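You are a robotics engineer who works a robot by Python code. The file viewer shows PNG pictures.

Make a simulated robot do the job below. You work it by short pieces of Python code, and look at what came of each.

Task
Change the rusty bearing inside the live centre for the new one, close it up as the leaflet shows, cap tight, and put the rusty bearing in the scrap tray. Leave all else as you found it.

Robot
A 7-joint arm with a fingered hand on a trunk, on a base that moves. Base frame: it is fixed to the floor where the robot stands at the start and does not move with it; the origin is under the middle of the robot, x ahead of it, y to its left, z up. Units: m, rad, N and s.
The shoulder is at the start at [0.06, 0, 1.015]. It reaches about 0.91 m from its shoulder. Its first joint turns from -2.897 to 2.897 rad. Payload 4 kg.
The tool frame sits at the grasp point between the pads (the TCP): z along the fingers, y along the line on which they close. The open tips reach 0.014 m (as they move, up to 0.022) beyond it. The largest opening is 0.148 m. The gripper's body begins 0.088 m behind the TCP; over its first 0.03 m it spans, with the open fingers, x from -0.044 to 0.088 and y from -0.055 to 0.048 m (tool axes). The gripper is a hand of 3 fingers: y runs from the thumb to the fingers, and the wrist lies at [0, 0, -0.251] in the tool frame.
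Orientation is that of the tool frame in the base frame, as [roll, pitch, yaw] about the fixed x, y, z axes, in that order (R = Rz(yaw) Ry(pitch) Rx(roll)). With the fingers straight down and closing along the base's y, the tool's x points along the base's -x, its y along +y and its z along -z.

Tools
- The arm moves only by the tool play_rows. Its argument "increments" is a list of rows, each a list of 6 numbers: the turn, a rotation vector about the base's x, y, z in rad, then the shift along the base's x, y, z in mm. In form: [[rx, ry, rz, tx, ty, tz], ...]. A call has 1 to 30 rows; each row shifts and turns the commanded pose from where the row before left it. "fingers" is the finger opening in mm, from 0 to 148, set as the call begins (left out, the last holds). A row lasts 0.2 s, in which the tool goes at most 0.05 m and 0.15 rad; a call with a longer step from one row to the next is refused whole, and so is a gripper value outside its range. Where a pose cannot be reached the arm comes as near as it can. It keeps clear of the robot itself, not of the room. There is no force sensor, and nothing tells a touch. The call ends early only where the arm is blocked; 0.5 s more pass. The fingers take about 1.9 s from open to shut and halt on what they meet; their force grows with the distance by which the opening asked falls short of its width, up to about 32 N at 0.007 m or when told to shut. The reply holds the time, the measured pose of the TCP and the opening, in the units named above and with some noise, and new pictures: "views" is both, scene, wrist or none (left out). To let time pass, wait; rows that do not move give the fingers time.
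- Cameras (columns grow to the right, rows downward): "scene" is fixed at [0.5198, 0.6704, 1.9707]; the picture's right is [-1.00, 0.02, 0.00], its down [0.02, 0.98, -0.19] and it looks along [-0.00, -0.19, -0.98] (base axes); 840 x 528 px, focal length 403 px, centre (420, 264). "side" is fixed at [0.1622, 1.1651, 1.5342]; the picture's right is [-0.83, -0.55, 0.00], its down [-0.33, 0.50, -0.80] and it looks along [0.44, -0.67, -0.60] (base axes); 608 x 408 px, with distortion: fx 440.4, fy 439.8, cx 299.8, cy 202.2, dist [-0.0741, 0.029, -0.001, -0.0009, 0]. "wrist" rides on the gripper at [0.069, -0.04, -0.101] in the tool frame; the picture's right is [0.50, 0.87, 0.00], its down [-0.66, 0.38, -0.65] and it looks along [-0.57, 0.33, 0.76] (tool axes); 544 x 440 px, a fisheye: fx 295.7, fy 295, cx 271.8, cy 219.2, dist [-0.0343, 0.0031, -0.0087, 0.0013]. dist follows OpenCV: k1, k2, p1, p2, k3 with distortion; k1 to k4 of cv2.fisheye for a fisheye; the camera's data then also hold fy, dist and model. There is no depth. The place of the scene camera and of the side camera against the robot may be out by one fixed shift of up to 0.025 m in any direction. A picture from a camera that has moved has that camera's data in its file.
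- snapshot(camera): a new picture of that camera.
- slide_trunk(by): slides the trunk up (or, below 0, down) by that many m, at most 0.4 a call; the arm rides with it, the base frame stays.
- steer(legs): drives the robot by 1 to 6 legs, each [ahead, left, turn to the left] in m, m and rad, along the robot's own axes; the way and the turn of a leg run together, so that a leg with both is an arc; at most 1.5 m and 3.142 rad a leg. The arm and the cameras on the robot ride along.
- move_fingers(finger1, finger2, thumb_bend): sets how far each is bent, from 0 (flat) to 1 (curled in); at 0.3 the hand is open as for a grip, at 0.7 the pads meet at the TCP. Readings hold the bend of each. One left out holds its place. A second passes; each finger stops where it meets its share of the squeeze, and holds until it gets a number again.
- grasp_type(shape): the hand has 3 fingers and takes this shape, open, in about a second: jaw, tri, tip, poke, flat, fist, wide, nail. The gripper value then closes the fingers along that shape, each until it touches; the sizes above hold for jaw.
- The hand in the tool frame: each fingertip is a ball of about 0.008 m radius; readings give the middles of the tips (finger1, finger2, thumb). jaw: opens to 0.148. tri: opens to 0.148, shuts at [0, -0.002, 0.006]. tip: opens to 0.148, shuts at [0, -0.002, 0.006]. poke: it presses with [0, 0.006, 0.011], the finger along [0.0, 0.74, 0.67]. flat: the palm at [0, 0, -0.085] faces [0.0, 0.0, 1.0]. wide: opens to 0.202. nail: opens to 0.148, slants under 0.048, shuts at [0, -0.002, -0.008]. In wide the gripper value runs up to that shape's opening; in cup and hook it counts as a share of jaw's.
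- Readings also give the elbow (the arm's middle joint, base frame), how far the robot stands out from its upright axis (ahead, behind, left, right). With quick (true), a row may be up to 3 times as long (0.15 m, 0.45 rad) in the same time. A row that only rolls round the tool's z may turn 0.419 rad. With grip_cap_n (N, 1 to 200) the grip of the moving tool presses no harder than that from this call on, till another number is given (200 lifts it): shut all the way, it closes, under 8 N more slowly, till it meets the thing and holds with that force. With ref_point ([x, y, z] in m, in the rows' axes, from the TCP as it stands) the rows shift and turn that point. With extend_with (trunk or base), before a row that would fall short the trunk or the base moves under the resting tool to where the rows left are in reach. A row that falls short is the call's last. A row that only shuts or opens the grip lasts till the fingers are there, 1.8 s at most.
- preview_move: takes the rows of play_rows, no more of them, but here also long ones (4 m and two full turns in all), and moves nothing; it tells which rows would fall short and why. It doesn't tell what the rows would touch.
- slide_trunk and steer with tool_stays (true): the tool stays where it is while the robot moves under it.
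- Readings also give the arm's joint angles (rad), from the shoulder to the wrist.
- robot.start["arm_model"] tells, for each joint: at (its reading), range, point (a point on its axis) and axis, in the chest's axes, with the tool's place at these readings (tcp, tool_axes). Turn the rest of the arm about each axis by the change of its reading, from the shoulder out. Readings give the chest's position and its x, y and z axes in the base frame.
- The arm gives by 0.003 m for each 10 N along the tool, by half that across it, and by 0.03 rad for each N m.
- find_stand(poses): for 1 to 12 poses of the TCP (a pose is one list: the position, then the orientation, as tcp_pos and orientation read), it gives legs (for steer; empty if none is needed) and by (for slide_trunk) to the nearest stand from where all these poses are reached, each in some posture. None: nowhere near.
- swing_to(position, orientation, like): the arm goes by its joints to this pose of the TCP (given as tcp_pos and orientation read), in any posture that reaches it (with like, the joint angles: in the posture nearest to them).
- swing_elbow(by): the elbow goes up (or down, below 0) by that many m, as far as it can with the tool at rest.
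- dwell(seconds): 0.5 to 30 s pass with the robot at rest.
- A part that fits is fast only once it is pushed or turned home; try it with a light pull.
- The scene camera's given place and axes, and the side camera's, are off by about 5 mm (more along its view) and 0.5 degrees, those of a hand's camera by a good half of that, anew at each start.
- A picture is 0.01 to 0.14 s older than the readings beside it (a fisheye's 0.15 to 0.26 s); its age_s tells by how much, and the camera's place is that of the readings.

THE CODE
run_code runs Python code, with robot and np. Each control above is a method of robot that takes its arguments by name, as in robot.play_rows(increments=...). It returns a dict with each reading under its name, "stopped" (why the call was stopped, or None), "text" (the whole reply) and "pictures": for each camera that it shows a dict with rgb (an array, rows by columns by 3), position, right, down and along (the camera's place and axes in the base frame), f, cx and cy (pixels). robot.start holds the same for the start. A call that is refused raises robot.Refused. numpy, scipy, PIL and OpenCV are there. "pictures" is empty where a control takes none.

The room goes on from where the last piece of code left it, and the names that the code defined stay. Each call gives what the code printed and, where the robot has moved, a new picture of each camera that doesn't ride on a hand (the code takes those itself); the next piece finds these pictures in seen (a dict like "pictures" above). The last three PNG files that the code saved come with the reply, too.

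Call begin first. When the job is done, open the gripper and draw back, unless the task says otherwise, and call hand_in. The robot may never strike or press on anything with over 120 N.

Request:
begin()

```text
The code runs in /workdir/runs/start0.
t: 0.0
tcp_pos: [0.4264, 0.0532, 1.1853]
orientation: [3.142, 0.0, 3.142]
width: 0.148
shape: jaw
bend: [0.3, 0.3, 0.3]
fingertips: [[0.0707, 0.041, 0.0059], [-0.0712, 0.0411, 0.0062], [0.0, -0.0822, 0.0064]]
joint angles: [0.417, 0.075, 0.613, 1.347, -0.044, 1.731, -1.384]
elbow: [0.118, -0.0012, 1.3478]
trunk travel left (down, up): [-0.45, 0.14]
robot x, y, heading: [-0.0012, 0.001, -0.001]
stands out: [0.51, 0.285, 0.338, 0.261]
chest position: [0.0001, -0.0006, 1.0133]
chest axes: [[1.0, 0.0, 0.0], [0.0, 1.0, -0.0001], [0.0, 0.0001, 1.0]]
at 0 s; pictures: scene, side
```

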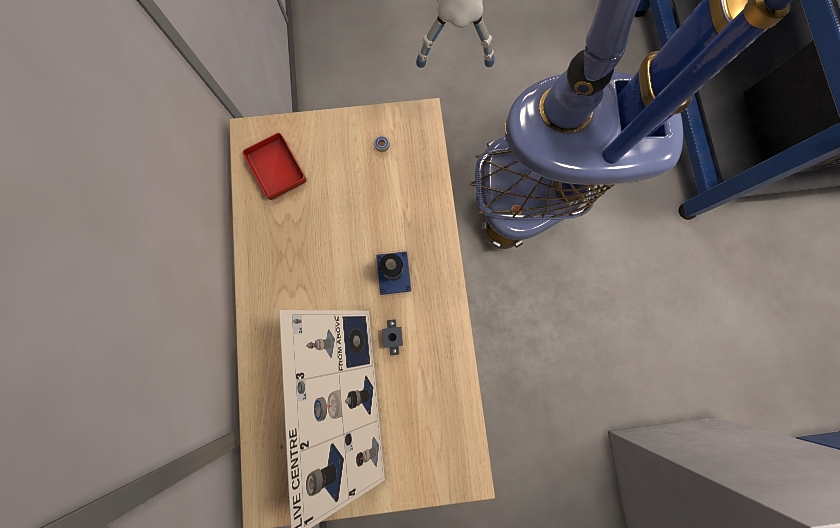

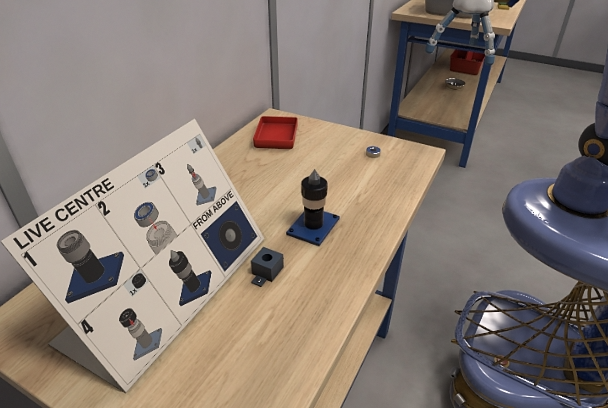

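```python
from PIL import Image
import cv2
print(robot.start.keys())
for k,v in robot.start.items():
    if k!='pictures': print(k,v)
for k,p in robot.start['pictures'].items():
    print(k,{a:b for a,b in p.items() if a!='rgb'})
def save(a,name,s=1,box=None):
    im=Image.fromarray(a)
    if box: im=im.crop(box)
    im=im.resize((int(im.width*s),int(im.height*s)),Image.LANCZOS)
    im.save(name)
save(robot.start['pictures']['side']['rgb'],'a.png',4,(0,110,350,400))
save(robot.start['pictures']['scene']['rgb'],'b.png',4,(230,230,450,528))
w=robot.snapshot(camera='wrist')
print(w['text'])
p=w['pictures']['wrist'];print({a:b for a,b in p.items() if a!='rgb'})
save(p['rgb'],'c.png',2)
```

```text
dict_keys(['stopped', 'text', 't', 'tcp_pos', 'orientation', 'width', 'shape', 'bend', 'fingertips', 'joint angles', 'elbow', 'trunk travel left (down, up)', 'robot x, y, heading', 'stands out', 'chest position', 'chest axes', 'pictures', 'arm_model'])
stopped None
text t: 0.0
tcp_pos: [0.4264, 0.0532, 1.1853]
orientation: [3.142, 0.0, 3.142]
width: 0.148
shape: jaw
bend: [0.3, 0.3, 0.3]
fingertips: [[0.0707, 0.041, 0.0059], [-0.0712, 0.0411, 0.0062], [0.0, -0.0822, 0.0064]]
joint angles: [0.417, 0.075, 0.613, 1.347, -0.044, 1.731, -1.384]
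elbow: [0.118, -0.0012, 1.3478]
trunk travel left (down, up): [-0.45, 0.14]
robot x, y, heading: [-0.0012, 0.001, -0.001]
stands out: [0.51, 0.285, 0.338, 0.261]
chest position: [0.0001, -0.0006, 1.0133]
chest axes: [[1.0, 0.0, 0.0], [0.0, 1.0, -0.0001], [0.0, 0.0001, 1.0]]
t 0.0
tcp_pos [0.4264, 0.0532, 1.1853]
orientation [3.142, 0.0, 3.142]
width 0.148
shape jaw
bend [0.3, 0.3, 0.3]
fingertips [[0.0707, 0.041, 0.0059], [-0.0712, 0.0411, 0.0062], [0.0, -0.0822, 0.0064]]
joint angles [0.417, 0.075, 0.613, 1.347, -0.044, 1.731, -1.384]
elbow [0.118, -0.0012, 1.3478]
trunk travel left (down, up) [-0.45, 0.14]
robot x, y, heading [-0.0012, 0.001, -0.001]
stands out [0.51, 0.285, 0.338, 0.261]
chest position [0.0001, -0.0006, 1.0133]
chest axes [[1.0, 0.0, 0.0], [0.0, 1.0, -0.0001], [0.0, 0.0001, 1.0]]
arm_model {'at': [0.41748, 0.0754, 0.61296, 1.34722, -0.04346, 1.73206, -1.38335], 'range': [[-2.86234, 2.86234], [-1.46608, 2.05949], [-2.56563, 2.56563], [0.03491, 2.56563], [-2.86234, 2.86234], [-2.00713, 2.00713], [-3.00197, 3.00197]], 'point': [[0.06, -0.0001, -0.1617], [0.06, -0.0001, 0.0002], [0.0669, -0.0032, 0.1009], [0.1189, -0.0032, 0.3336], [0.2137, 0.0131, 0.3863], [0.427, 0.0534, 0.4217], [0.427, 0.0535, 0.3517]], 'axis': [[0.0, 0.0001, -1.0], [0.4055, 0.9141, 0.0001], [0.0688, -0.0306, 0.9972], [-0.1927, 0.9803, 0.0434], [0.9697, 0.1835, 0.1612], [-0.186, 0.9826, 0.0005], [0.0005, 0.0006, -1.0]], 'slides': [False, False, False, False, False, False, False], 'tcp': [0.4271, 0.0536, 0.171], 'tool_axes': [[-1.0, 0.0003, -0.0005], [0.0003, 1.0, 0.0006], [0.0005, 0.0006, -1.0]]}
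scene {'position': array([0.5198, 0.6704, 1.9707]), 'right': array([-0.9997,  0.0226,  0.    ]), 'down': array([ 0.0222,  0.9817, -0.1893]), 'along': array([-0.0043, -0.1893, -0.9819]), 'f': 402.8, 'cx': 420.0, 'cy': 264.0, 'age_s': 0.116}
wrist {'position': array([0.36  , 0.0151, 1.2876]), 'right': array([-5.004e-01,  8.658e-01, -5.000e-04]), 'down': array([0.6551, 0.379 , 0.6536]), 'along': array([ 0.566 ,  0.3267, -0.7569]), 'f': 295.7, 'cx': 271.8, 'cy': 219.2, 'fy': 295.0, 'dist': array([-0.0343,  0.0031, -0.0087,  0.0013]), 'model': 'fisheye', 'age_s': 0.232}
side {'position': array([0.1622, 1.1651, 1.5342]), 'right': array([-0.832 , -0.5548,  0.    ]), 'down': array([-0.3318,  0.4976, -0.8014]), 'along': array([ 0.4446, -0.6668, -0.5981]), 'f': 440.4, 'cx': 299.8, 'cy': 202.2, 'fy': 439.8, 'dist': array([-0.0741,  0.029 , -0.001 , -0.0009,  0.    ]), 'model': 'radial', 'age_s': 0.074}
taken
{'position': array([0.36  , 0.0151, 1.2876]), 'right': array([-5.004e-01,  8.658e-01, -5.000e-04]), 'down': array([0.6551, 0.379 , 0.6536]), 'along': array([ 0.566 ,  0.3267, -0.7569]), 'f': 295.7, 'cx': 271.8, 'cy': 219.2, 'fy': 295.0, 'dist': array([-0.0343,  0.0031, -0.0087,  0.0013]), 'model': 'fisheye', 'age_s': 0.232}
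at 0 s; pictures: a.png, b.png, c.png
```

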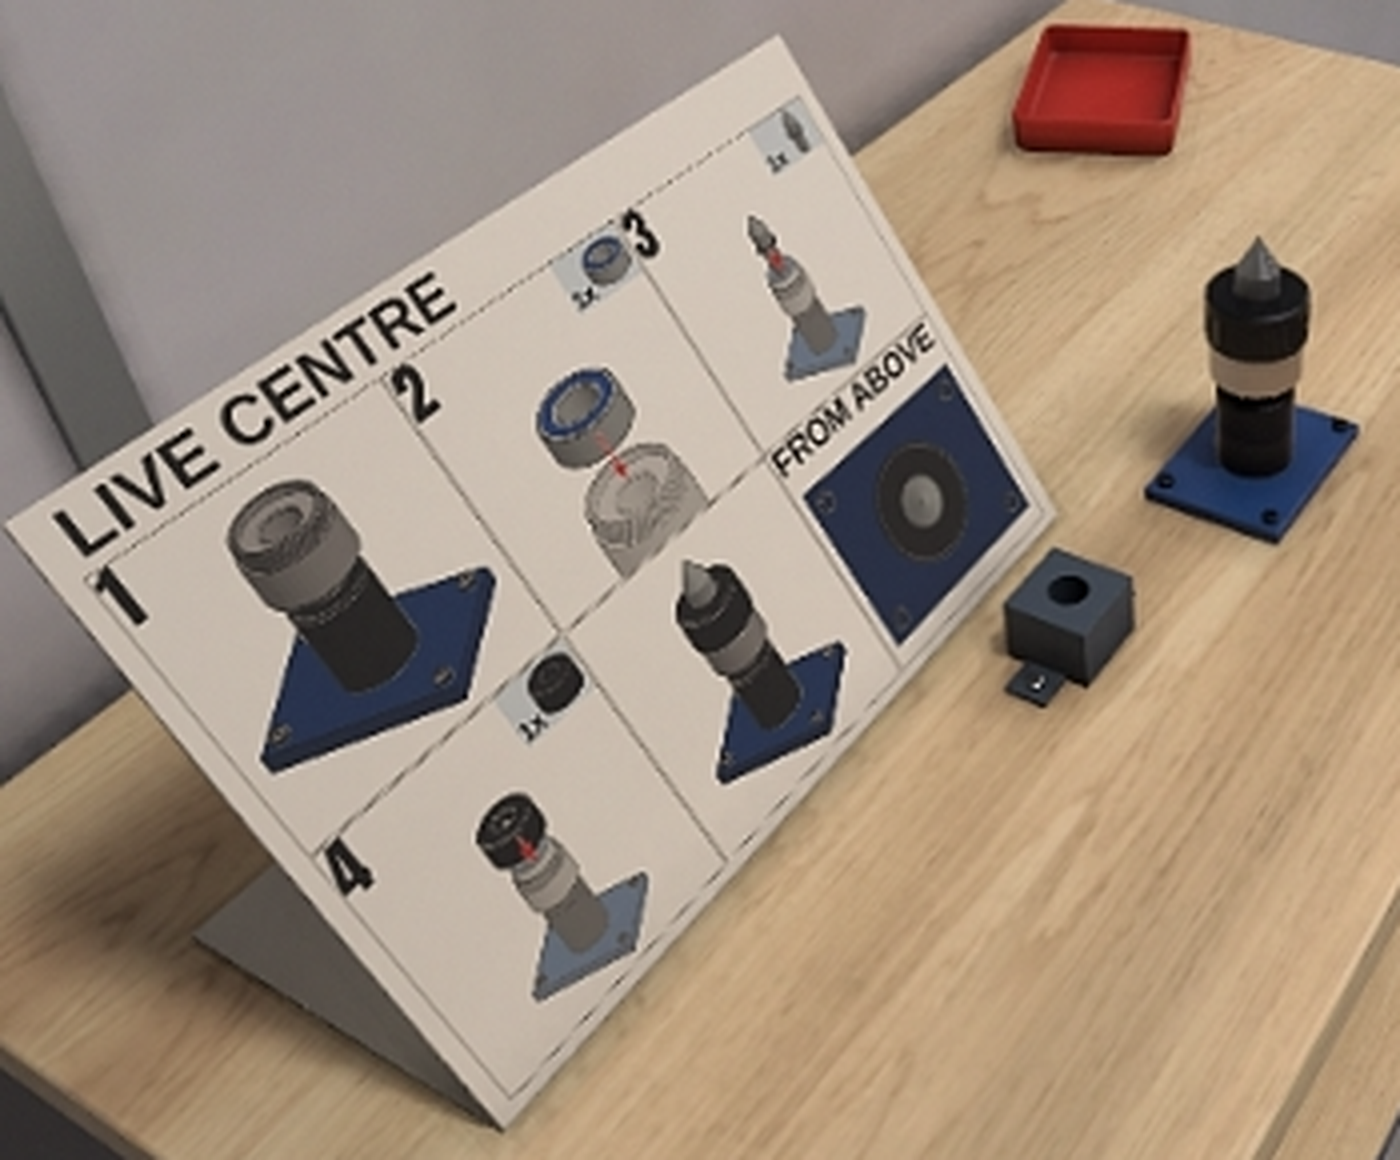

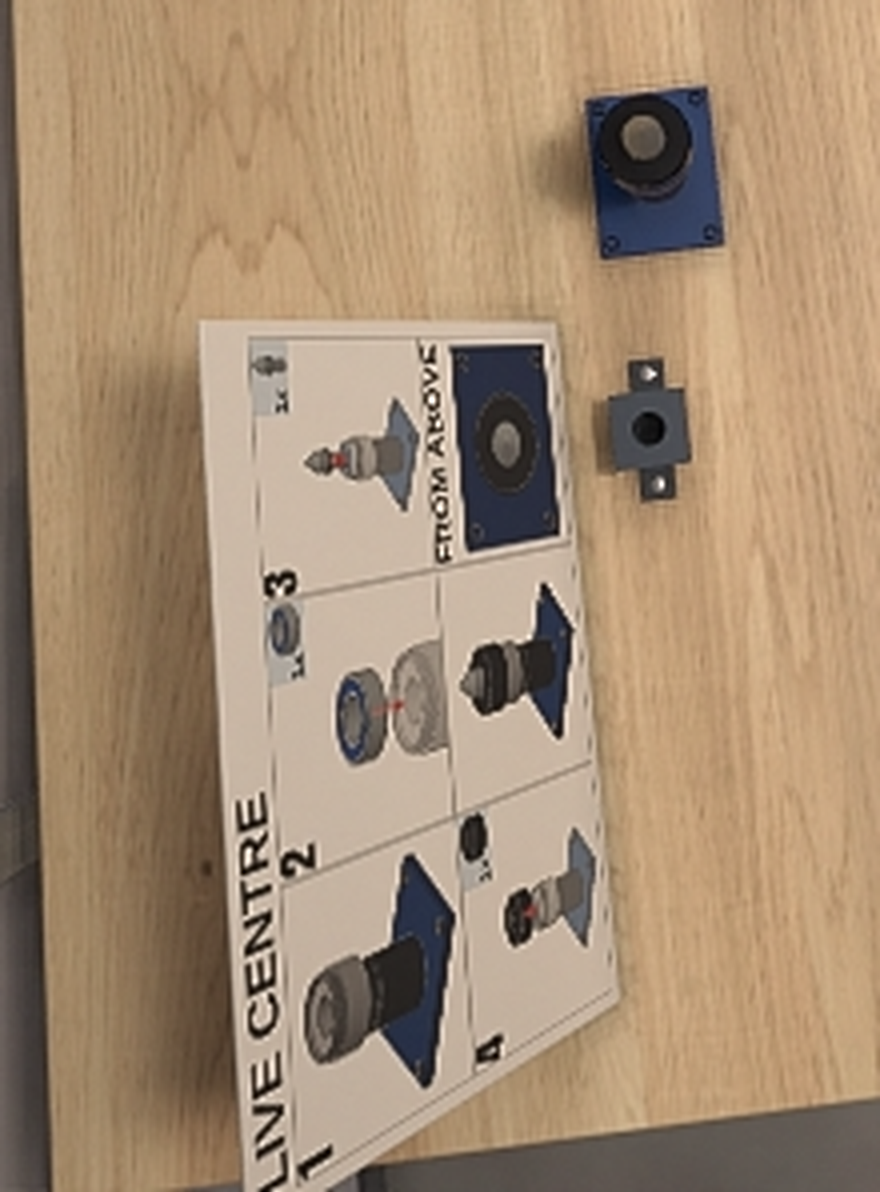

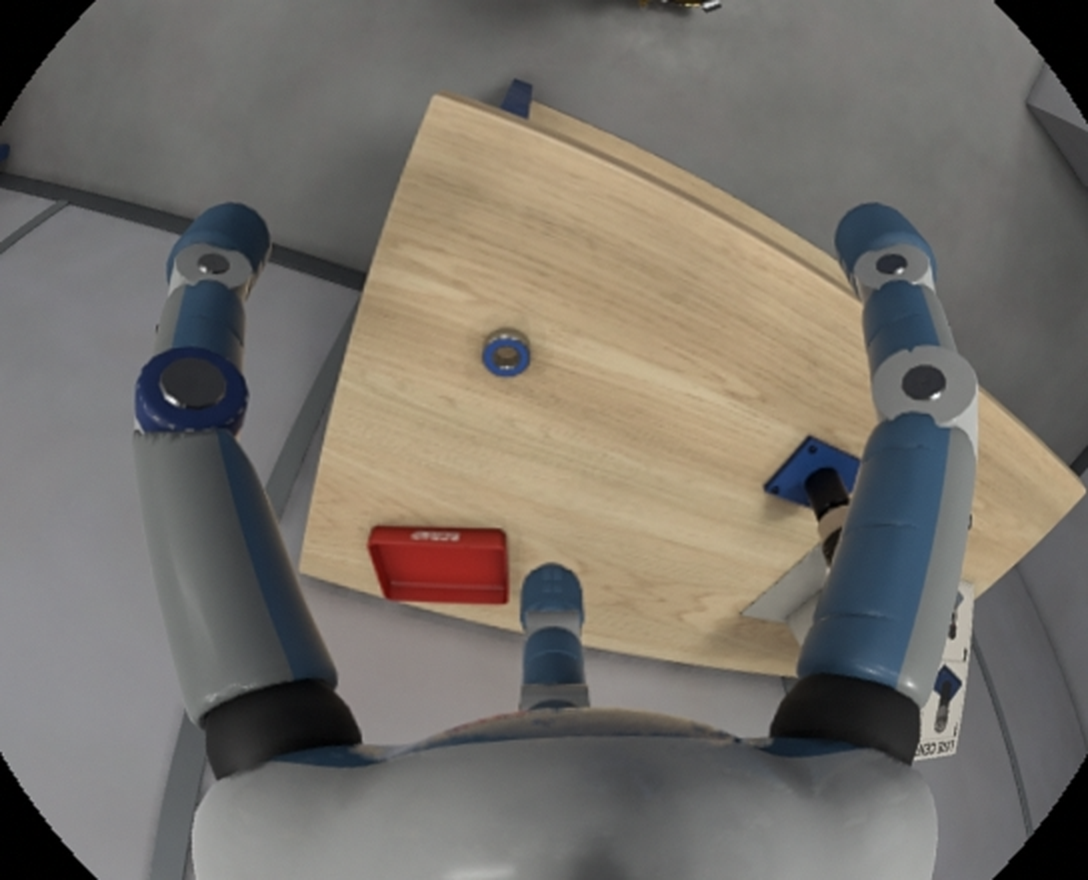

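```python
from scipy.spatial.transform import Rotation as Rot
from scipy.optimize import least_squares
def camR(p): return np.array([p['right'],p['down'],p['along']],float)
def proj(p,X):
    X=np.atleast_2d(np.array(X,float)); c=(X-p['position'])@camR(p).T
    fx=p['f'];fy=p.get('fy',fx);m=p.get('model')
    if m=='fisheye':
        r=np.hypot(c[:,0],c[:,1]);th=np.arctan2(r,c[:,2]);k=p['dist']
        td=th*(1+k[0]*th**2+k[1]*th**4+k[2]*th**6+k[3]*th**8)
        s=td/np.maximum(r,1e-12);x=c[:,0]*s;y=c[:,1]*s
    else:
        x=c[:,0]/c[:,2];y=c[:,1]/c[:,2]
        if m=='radial':
            k1,k2,p1,p2,k3=p['dist'];r2=x*x+y*y;d=1+k1*r2+k2*r2**2+k3*r2**3
            x,y=x*d+2*p1*x*y+p2*(r2+2*x*x),y*d+p1*(r2+2*y*y)+2*p2*x*y
    return np.stack([fx*x+p['cx'],fy*y+p['cy']],1)
def ray(p,uv):
    fx=p['f'];fy=p.get('fy',fx);m=p.get('model')
    x=(uv[0]-p['cx'])/fx;y=(uv[1]-p['cy'])/fy
    if m=='fisheye':
        td=np.hypot(x,y);th=td;k=p['dist']
        for i in range(20): th=td/(1+k[0]*th**2+k[1]*th**4+k[2]*th**6+k[3]*th**8)
        c=np.array([x/max(td,1e-12)*np.sin(th),y/max(td,1e-12)*np.sin(th),np.cos(th)])
    else:
        if m=='radial':
            K=np.array([[fx,0,p['cx']],[0,fy,p['cy']],[0,0,1]])
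            x,y=cv2.undistortPoints(np.array([[uv]],float),K,np.array(p['dist']))[0,0]
        c=np.array([x,y,1.]);c/=np.linalg.norm(c)
    d=camR(p).T@c
    return d/np.linalg.norm(d)
def tri(obs):
    A=np.zeros((3,3));b=np.zeros(3)
    for p,uv in obs:
        d=ray(p,uv);M=np.eye(3)-np.outer(d,d);A+=M;b+=M@p['position']
    X=np.linalg.solve(A,b)
    return X,[np.round(proj(p,X)[0]-uv,1) for p,uv in obs]
def onz(p,uv,z):
    d=ray(p,uv);return p['position']+d*(z-p['position'][2])/d[2]
S=robot.start['pictures']['scene'];D=robot.start['pictures']['side'];W0=p
print('bearing',tri([(S,(381.5,143)),(D,(373,150)),(W0,(253,177.5))]))
print('tip',tri([(S,(390.5,264)),(D,(314.5,169))]))
print('corner',tri([(S,(439,98.5)),(D,(445,150)),(W0,(218,47.5))]))
print('corner2',tri([(S,(230,118)),(D,(270,109)),(W0,(150,286))]))
print('holder',tri([(S,(392,337)),(D,(267,257.5))]))
print('tray',tri([(S,(274,166)),(D,(276,131))]))
print('plate',tri([(S,(411,291)),(D,(319.5,244))]))
```

```text
bearing (array([0.60812938, 0.11097663, 0.8881768 ]), [array([3.7, 3. ]), array([-0.3, -0.5]), array([-6.5,  3.4])])
tip (array([0.58279603, 0.48454919, 1.02632154]), [array([ 1.4, -1. ]), array([-1.8,  0.1])])
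corner (array([ 0.43967484, -0.03150932,  0.87929624]), [array([2.5, 3.6]), array([-1.3, -1.8]), array([-5.8, -0.9])])
corner2 (array([1.05488991, 0.02277289, 0.87033091]), [array([5.6, 6.6]), array([-1. , -0.6]), array([-6.8,  3. ])])
holder (array([0.58962162, 0.6542057 , 0.89662986]), [array([ 1.3, -1. ]), array([-2.,  0.])])
tray (array([0.92957418, 0.15778734, 0.87564056]), [array([ 1. , -0.7]), array([-1.1,  0. ])])
plate (array([0.53766491, 0.53029956, 0.86697178]), [array([ 1.4, -1. ]), array([-2. ,  0.1])])
at 0 s; pictures: none, as the robot has not moved
```

```python
for uv in [(439,98.5),(494,498),(230,118)]: print(onz(S,uv,0.86))
for uv in [(369,310.5),(385,479)]: print('leaf low',onz(S,uv,0.86))
print('leaf top',tri([(S,(280,310.5)),(D,(194.7,119))]))
for z in (0.2,0.4,0.6): print('base front',onz(S,(472,183),z))
print('cab',onz(S,(610,431),0.9),onz(S,(610,431),1.1))
r=robot.steer(legs=[[0.0,0.33,0.0],[0,0,0.09]])
print(r['text'])
```

```text
[ 0.44538198 -0.05635817  0.86      ]
[0.34171889 1.0621963  0.86      ]
[ 1.07827192 -0.00552864  0.86      ]
leaf low [0.6579397  0.58316852 0.86      ]
leaf low [0.61663535 1.01166079 0.86      ]
leaf top (array([0.80622313, 0.59785346, 1.13079207]), [array([ 1.4, -1.2]), array([-1.8, -0.2])])
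base front [ 0.26123616 -0.04962703  0.2       ]
base front [0.29044086 0.03169979 0.4       ]
base front [0.31964556 0.11302662 0.6       ]
cab [0.04860733 0.90099291 0.9       ] [0.13662315 0.85791961 1.1       ]
t: 3.1
tcp_pos: [0.4202, 0.4227, 1.1856]
orientation: [-3.141, 0.001, -3.049]
width: 0.148
shape: jaw
bend: [0.3, 0.3, 0.3]
fingertips: [[0.0707, 0.041, 0.0059], [-0.0712, 0.0411, 0.0062], [0.0, -0.0822, 0.0064]]
joint angles: [0.417, 0.075, 0.613, 1.347, -0.044, 1.731, -1.382]
elbow: [0.1172, 0.3367, 1.3488]
trunk travel left (down, up): [-0.45, 0.14]
robot x, y, heading: [0.0026, 0.3271, 0.094]
stands out: [0.51, 0.295, 0.338, 0.299]
chest position: [0.0005, 0.3303, 1.0147]
chest axes: [[0.9958, 0.092, 0.0], [-0.092, 0.9958, 0.0002], [0.0001, -0.0002, 1.0]]
at 3 s; pictures: scene, side
```

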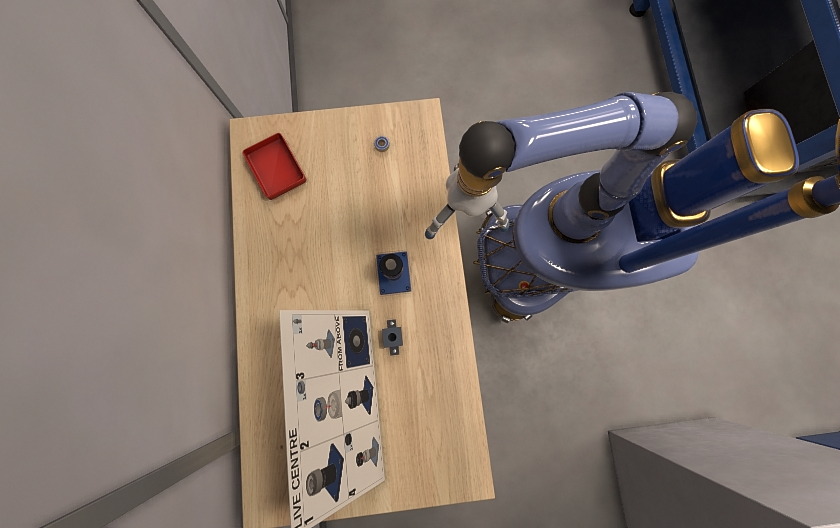

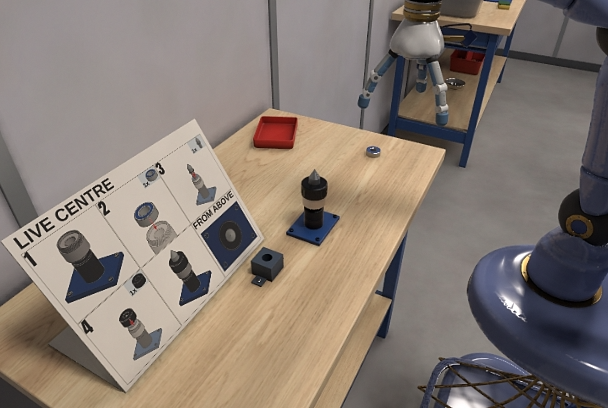

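```python
r=robot.steer(legs=[[0.04,0.0,0.0]])
print(r['text'])
R0=np.diag([-1.,1,-1])
def Ryaw(a): return Rot.from_rotvec([0,0,a]).as_matrix()@R0
def pose(r): return np.array(r['tcp_pos'],float),Rot.from_euler('xyz',r['orientation']).as_matrix()
P=[];
for i in range(6):
    r=robot.dwell(seconds=0.5);print(r['tcp_pos'],r['orientation'],r['joint angles'],r['robot x, y, heading'],r['width'])
w=robot.snapshot(camera='wrist');print(w.keys());print(w['pictures']['wrist']['position'],w['pictures']['wrist']['right'])
w=robot.snapshot(camera='wrist');print(w['pictures']['wrist']['position'],w['pictures']['wrist']['right'])
save(w['pictures']['wrist']['rgb'],'c.png',2)
```

```text
t: 4.1
tcp_pos: [0.4601, 0.427, 1.1856]
orientation: [-3.141, 0.001, -3.049]
width: 0.148
shape: jaw
bend: [0.3, 0.3, 0.3]
fingertips: [[0.0707, 0.041, 0.0059], [-0.0712, 0.0411, 0.0062], [0.0, -0.0822, 0.0064]]
joint angles: [0.417, 0.075, 0.613, 1.347, -0.044, 1.733, -1.384]
elbow: [0.1583, 0.3398, 1.3495]
trunk travel left (down, up): [-0.45, 0.14]
robot x, y, heading: [0.0387, 0.3297, 0.098]
stands out: [0.509, 0.317, 0.338, 0.3]
chest position: [0.0398, 0.3339, 1.0145]
chest axes: [[0.9957, 0.0925, 0.0006], [-0.0925, 0.9957, -0.0001], [-0.0006, 0.0, 1.0]]
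[0.4614, 0.4269, 1.1849] [-3.141, 0.001, -3.049] [0.417, 0.075, 0.613, 1.347, -0.044, 1.731, -1.384] [0.0391, 0.3297, 0.098] 0.148
[0.4612, 0.4269, 1.1849] [-3.141, 0.001, -3.049] [0.417, 0.075, 0.613, 1.347, -0.044, 1.731, -1.384] [0.0389, 0.3297, 0.098] 0.148
[0.4612, 0.4269, 1.1849] [-3.141, 0.001, -3.049] [0.417, 0.075, 0.613, 1.347, -0.044, 1.731, -1.384] [0.0389, 0.3297, 0.098] 0.148
[0.4612, 0.4269, 1.1849] [-3.141, 0.001, -3.049] [0.417, 0.075, 0.613, 1.347, -0.044, 1.731, -1.384] [0.0389, 0.3297, 0.098] 0.148
[0.4612, 0.4269, 1.1849] [-3.141, 0.001, -3.049] [0.417, 0.075, 0.613, 1.347, -0.044, 1.731, -1.384] [0.0389, 0.3297, 0.098] 0.148
[0.4612, 0.4269, 1.1849] [-3.141, 0.001, -3.049] [0.417, 0.075, 0.613, 1.347, -0.044, 1.731, -1.384] [0.0389, 0.3297, 0.098] 0.148
dict_keys(['stopped', 'text', 'taken', 'pictures'])
[0.3952 0.381  1.2872] [-0.5775  0.8164  0.001 ]
[0.3952 0.381  1.2872] [-0.5775  0.8164  0.001 ]
at 7 s; pictures: scene, side, c.png
```

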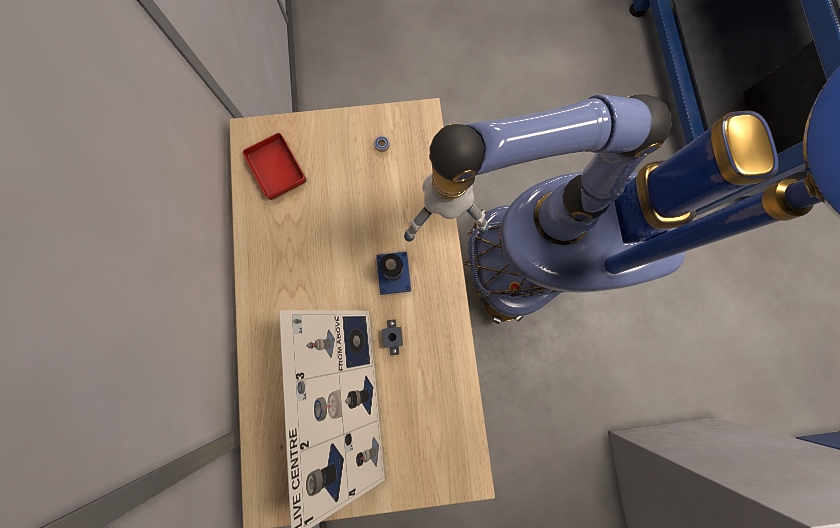

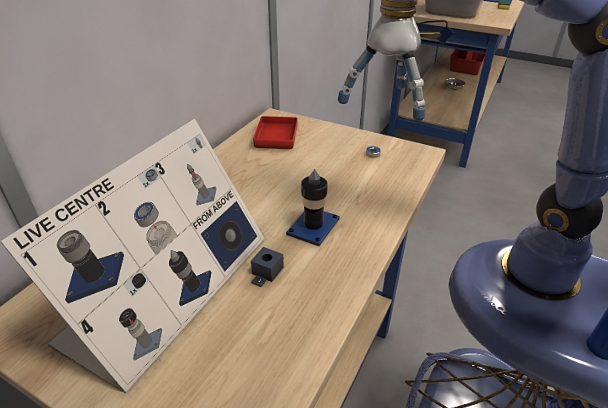

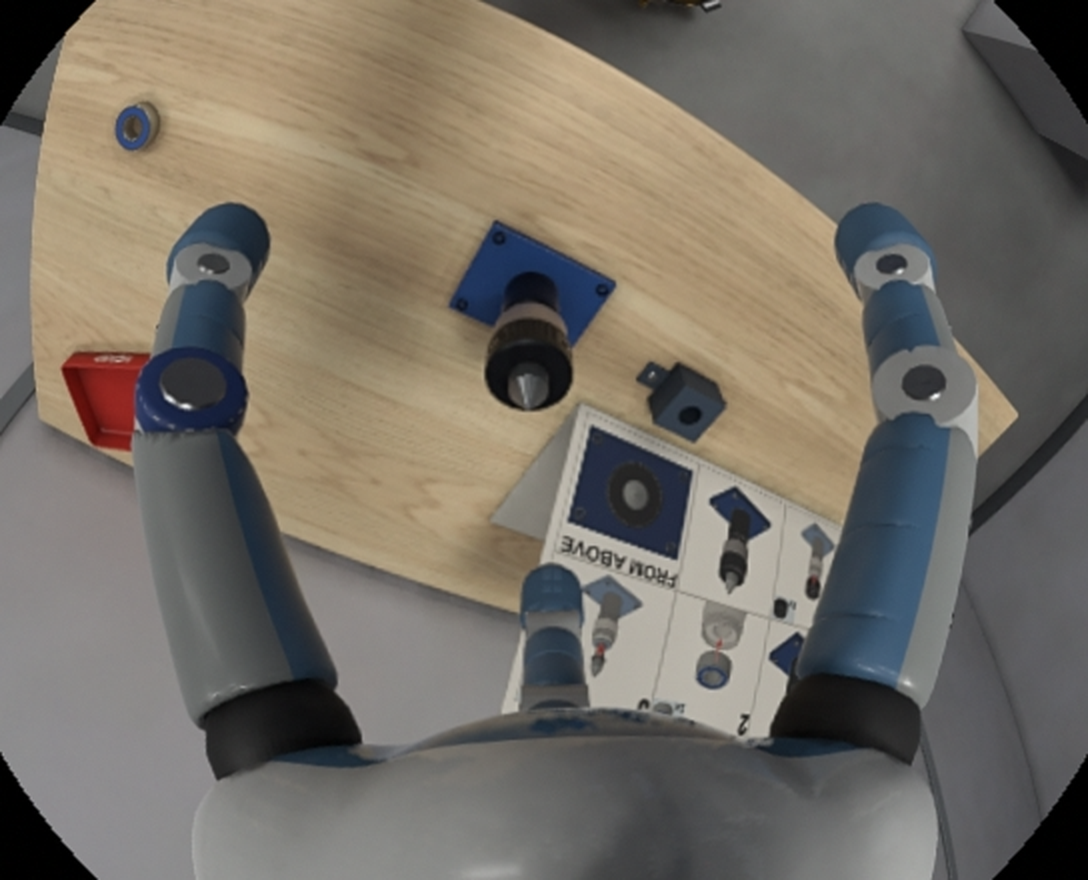

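```python
import time
class St: pass
st=St(); st.p,st.R=pose(r); st.p=np.array([0.4607,0.4269,1.1852]); st.log=[]
def rows_to(p0,Ra,p1,Rb,step=0.03,rstep=0.12,spin=None):
    rv=Rot.from_matrix(Rb@Ra.T).as_rotvec() if spin is None else np.array([0,0,spin])
    d=np.array(p1)-p0
    n=max(1,int(np.ceil(np.linalg.norm(d)/step-1e-9)),int(np.ceil(np.linalg.norm(rv)/rstep-1e-9)))
    return [list(map(float,np.r_[rv/n,d/n*1000]))]*n
def play(rows,verbose=True,**kw):
    r=None
    for i in range(0,len(rows),30):
        ch=rows[i:i+30]
        r=robot.play_rows(increments=ch,**kw)
        for row in ch:
            st.R=Rot.from_rotvec(row[:3]).as_matrix()@st.R; st.p=st.p+np.array(row[3:])/1000
        if r['stopped']:
            print('STOPPED',r['stopped']);print(r['text']);st.p,st.R=pose(r);st.r=r
            raise RuntimeError('stopped')
    st.r=r
    pm,Rm=pose(r);e=(pm-st.p)*1000;er=Rot.from_matrix(Rm@st.R.T).as_rotvec()
    st.log.append((st.p.copy(),st.R.copy(),pm,Rm,r['joint angles']))
    if verbose: print('t',r['t'],'cmd',np.round(st.p,4),'err mm',np.round(e,1),'rot',np.round(er,3),'w',r['width'],'q7',r['joint angles'][6],'bend',r['bend'])
    return r
def go(p=None,R=None,step=0.03,rstep=0.12,**kw):
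    p=st.p if p is None else np.array(p,float); R=st.R if R is None else R
    return play(rows_to(st.p,st.R,p,R,step,rstep),**kw)
def rel(d,**kw): return go(st.p+np.array(d,float),**kw)
def spin(a,rstep=0.14,dz=0,**kw): return play(rows_to(st.p,st.R,st.p+np.array([0,0,dz]),None,rstep=rstep,spin=a),**kw)
def yaw_now(): 
    M=st.R@R0.T; return np.arctan2(M[1,0],M[0,0])
views={}
def snap(name,s=2,wait=0.5,cam='wrist',box=None,show=True):
    if wait: st.r=robot.dwell(seconds=wait)
    p=robot.snapshot(camera=cam)['pictures'][cam]
    p=dict(p);p['cmd']=(st.p.copy(),st.R.copy());p['meas']=pose(st.r);p['tips']=np.array(st.r['fingertips']);p['q']=st.r['joint angles']
    views[name]=p
    if show: save(p['rgb'],name+'.png',s,box)
    return p
go([0.54,0.68,1.14],Ryaw(-0.43))
snap('l1')
go([0.57,0.72,1.06]);snap('l2')
print(st.r['text'])
```

```text
t 10.0 cmd [0.54 0.68 1.14] err mm [ -4.  -10.6   2.8] rot [ 0.007 -0.004  0.02 ] w 0.148 q7 -0.476 bend [0.3, 0.3, 0.3]
t 12.4 cmd [0.57 0.72 1.06] err mm [ -5.3 -11.4   1.2] rot [ 0.006 -0.003  0.022] w 0.148 q7 -0.457 bend [0.3, 0.3, 0.3]
t: 12.9
tcp_pos: [0.5649, 0.7091, 1.0611]
orientation: [3.135, 0.0, 2.734]
width: 0.148
shape: jaw
bend: [0.3, 0.3, 0.3]
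fingertips: [[0.0707, 0.041, 0.0059], [-0.0712, 0.0411, 0.0062], [0.0, -0.0822, 0.0064]]
joint angles: [-0.543, 0.953, 0.213, 0.321, -0.18, 1.869, -0.457]
elbow: [0.3349, 0.5195, 1.1814]
trunk travel left (down, up): [-0.45, 0.14]
robot x, y, heading: [0.0389, 0.3297, 0.098]
stands out: [0.648, 0.317, 0.407, 0.3]
chest position: [0.0396, 0.332, 1.0157]
chest axes: [[0.9957, 0.0924, -0.0001], [-0.0924, 0.9957, -0.0002], [0.0001, 0.0002, 1.0]]
at 13 s; pictures: scene, side, l1.png, l2.png
```

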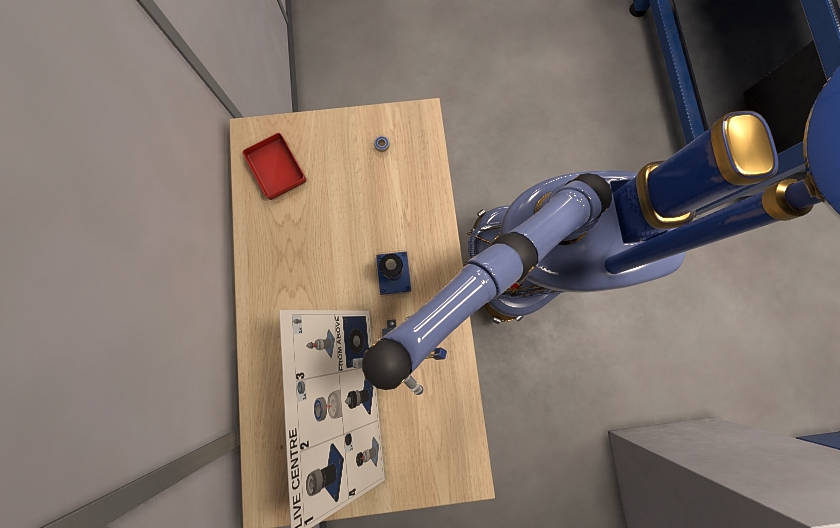

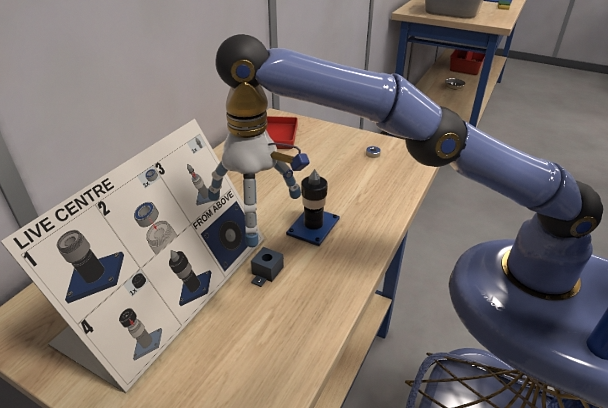

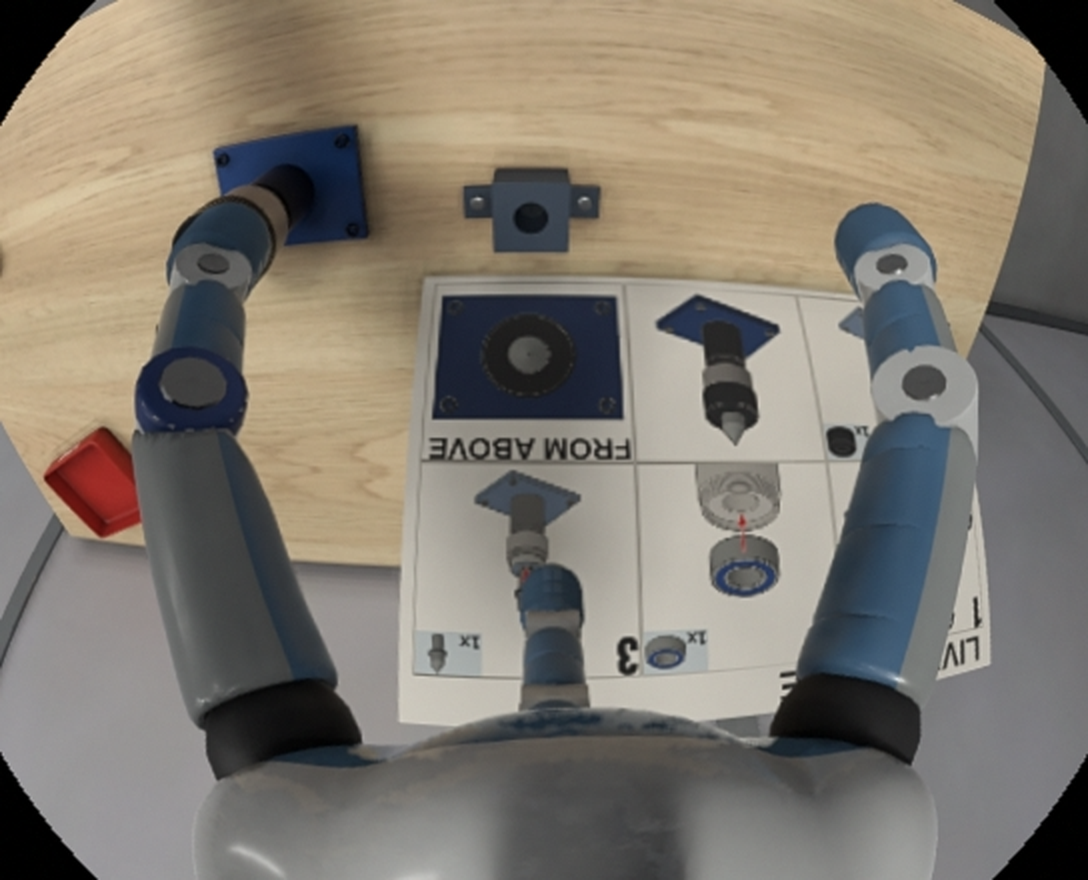

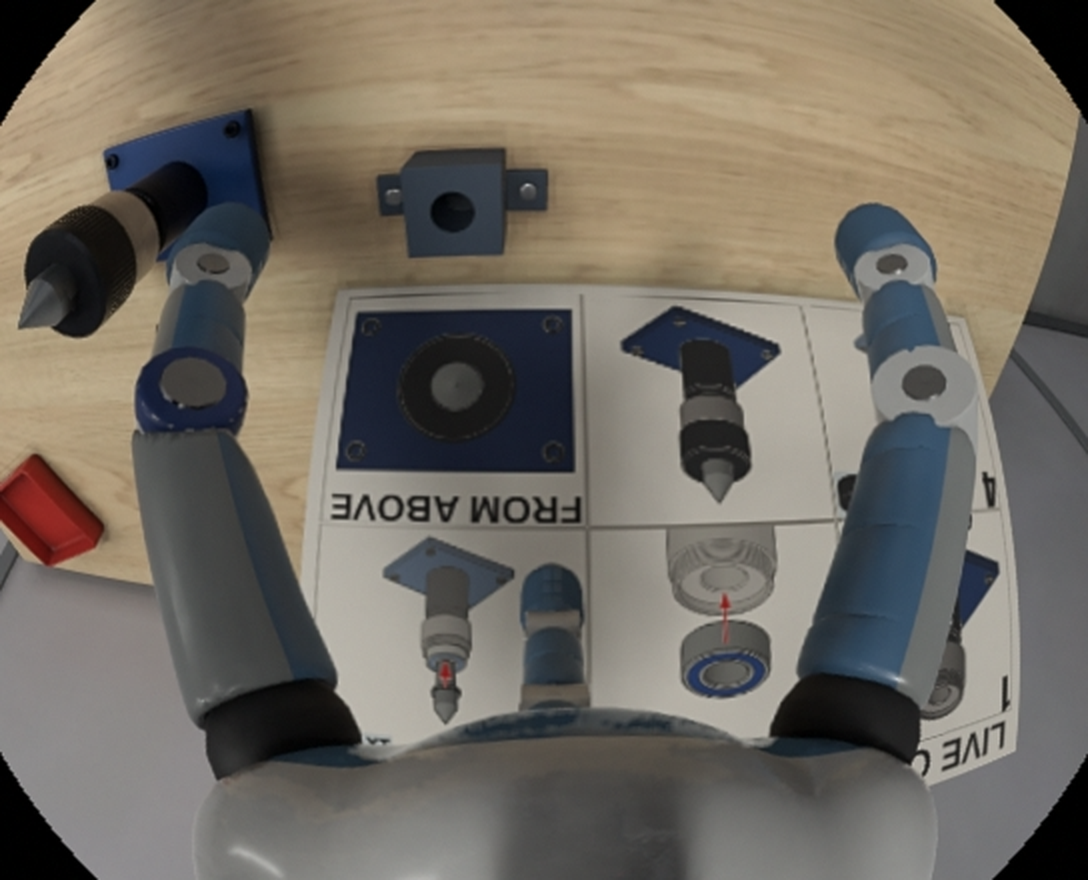

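```python
print(views['l1']['meas'][0],views['l1']['cmd'][0],views['l1']['q'])
r=go([0.54,0.68,1.14]);print(r['text'])
r=go([0.50,0.50,1.14]);print(r['text'])
r=robot.dwell(seconds=1);print(r['tcp_pos'],r['orientation'])
r=spin(0.52);print(r['text'])
r=robot.dwell(seconds=1);print(r['tcp_pos'],r['orientation'])
im=np.rot90(views['l2']['rgb'],2);save(np.ascontiguousarray(im),'a.png',5,(130,60,400,300))
im=np.rot90(views['l1']['rgb'],2);save(np.ascontiguousarray(im),'b.png',6,(130,70,360,220))
```

```text
[0.5362 0.6694 1.1427] [0.54 0.68 1.14] [-0.506, 0.791, 0.223, 0.363, -0.171, 1.986, -0.476]
t 14.6 cmd [0.54 0.68 1.14] err mm [ -4.9 -12.3   0.8] rot [ 0.004 -0.002  0.022] w 0.148 q7 -0.478 bend [0.3, 0.3, 0.3]
t: 14.6
tcp_pos: [0.5351, 0.6677, 1.1408]
orientation: [3.137, 0.0, 2.734]
width: 0.148
shape: jaw
bend: [0.3, 0.3, 0.3]
fingertips: [[0.0707, 0.041, 0.0059], [-0.0712, 0.0411, 0.0062], [0.0, -0.0822, 0.0064]]
joint angles: [-0.51, 0.796, 0.216, 0.353, -0.168, 1.995, -0.478]
elbow: [0.3139, 0.4962, 1.2248]
joints allow a turn about the tool's z of: [3.491, -2.618]
trunk travel left (down, up): [-0.45, 0.14]
robot x, y, heading: [0.0389, 0.3297, 0.098]
stands out: [0.615, 0.317, 0.37, 0.3]
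chest position: [0.0396, 0.3319, 1.0157]
chest axes: [[0.9957, 0.0924, -0.0001], [-0.0924, 0.9957, -0.0001], [0.0001, 0.0002, 1.0]]
t 16.5 cmd [0.5  0.5  1.14] err mm [ -3.5 -10.2   0. ] rot [ 0.004 -0.004  0.022] w 0.148 q7 -0.771 bend [0.3, 0.3, 0.3]
t: 16.5
tcp_pos: [0.4965, 0.4898, 1.14]
orientation: [3.136, 0.002, 2.734]
width: 0.148
shape: jaw
bend: [0.3, 0.3, 0.3]
fingertips: [[0.0707, 0.041, 0.0059], [-0.0712, 0.0411, 0.0062], [0.0, -0.0822, 0.0064]]
joint angles: [-0.12, 0.197, 0.183, 1.325, -0.031, 1.616, -0.771]
elbow: [0.1989, 0.3657, 1.34]
joints allow a turn about the tool's z of: [3.84, -2.269]
trunk travel left (down, up): [-0.45, 0.14]
robot x, y, heading: [0.0389, 0.3297, 0.098]
stands out: [0.56, 0.317, 0.338, 0.3]
chest position: [0.0397, 0.332, 1.0157]
chest axes: [[0.9957, 0.0925, -0.0002], [-0.0925, 0.9957, -0.0002], [0.0002, 0.0003, 1.0]]
[0.4964, 0.4901, 1.14] [3.14, 0.002, 2.733]
t 18.7 cmd [0.5  0.5  1.14] err mm [ -3.6 -10.1   0.3] rot [ 0.005 -0.001  0.022] w 0.148 q7 -1.283 bend [0.3, 0.3, 0.3]
t: 18.7
tcp_pos: [0.4964, 0.4899, 1.1403]
orientation: [3.137, 0.001, -3.03]
width: 0.148
shape: jaw
bend: [0.3, 0.3, 0.3]
fingertips: [[0.0707, 0.041, 0.0059], [-0.0712, 0.0411, 0.0062], [0.0, -0.0822, 0.0064]]
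joint angles: [-0.079, 0.204, 0.236, 1.318, -0.042, 1.623, -1.283]
elbow: [0.1984, 0.3637, 1.3365]
joints allow a turn about the tool's z of: [4.363, -1.745]
trunk travel left (down, up): [-0.45, 0.14]
robot x, y, heading: [0.0389, 0.3297, 0.098]
stands out: [0.55, 0.317, 0.338, 0.3]
chest position: [0.0395, 0.3319, 1.0157]
chest axes: [[0.9957, 0.0925, 0.0001], [-0.0925, 0.9957, -0.0001], [-0.0001, 0.0001, 1.0]]
[0.4966, 0.4898, 1.1402] [3.136, -0.001, -3.033]
at 20 s; pictures: scene, side, a.png, b.png
```

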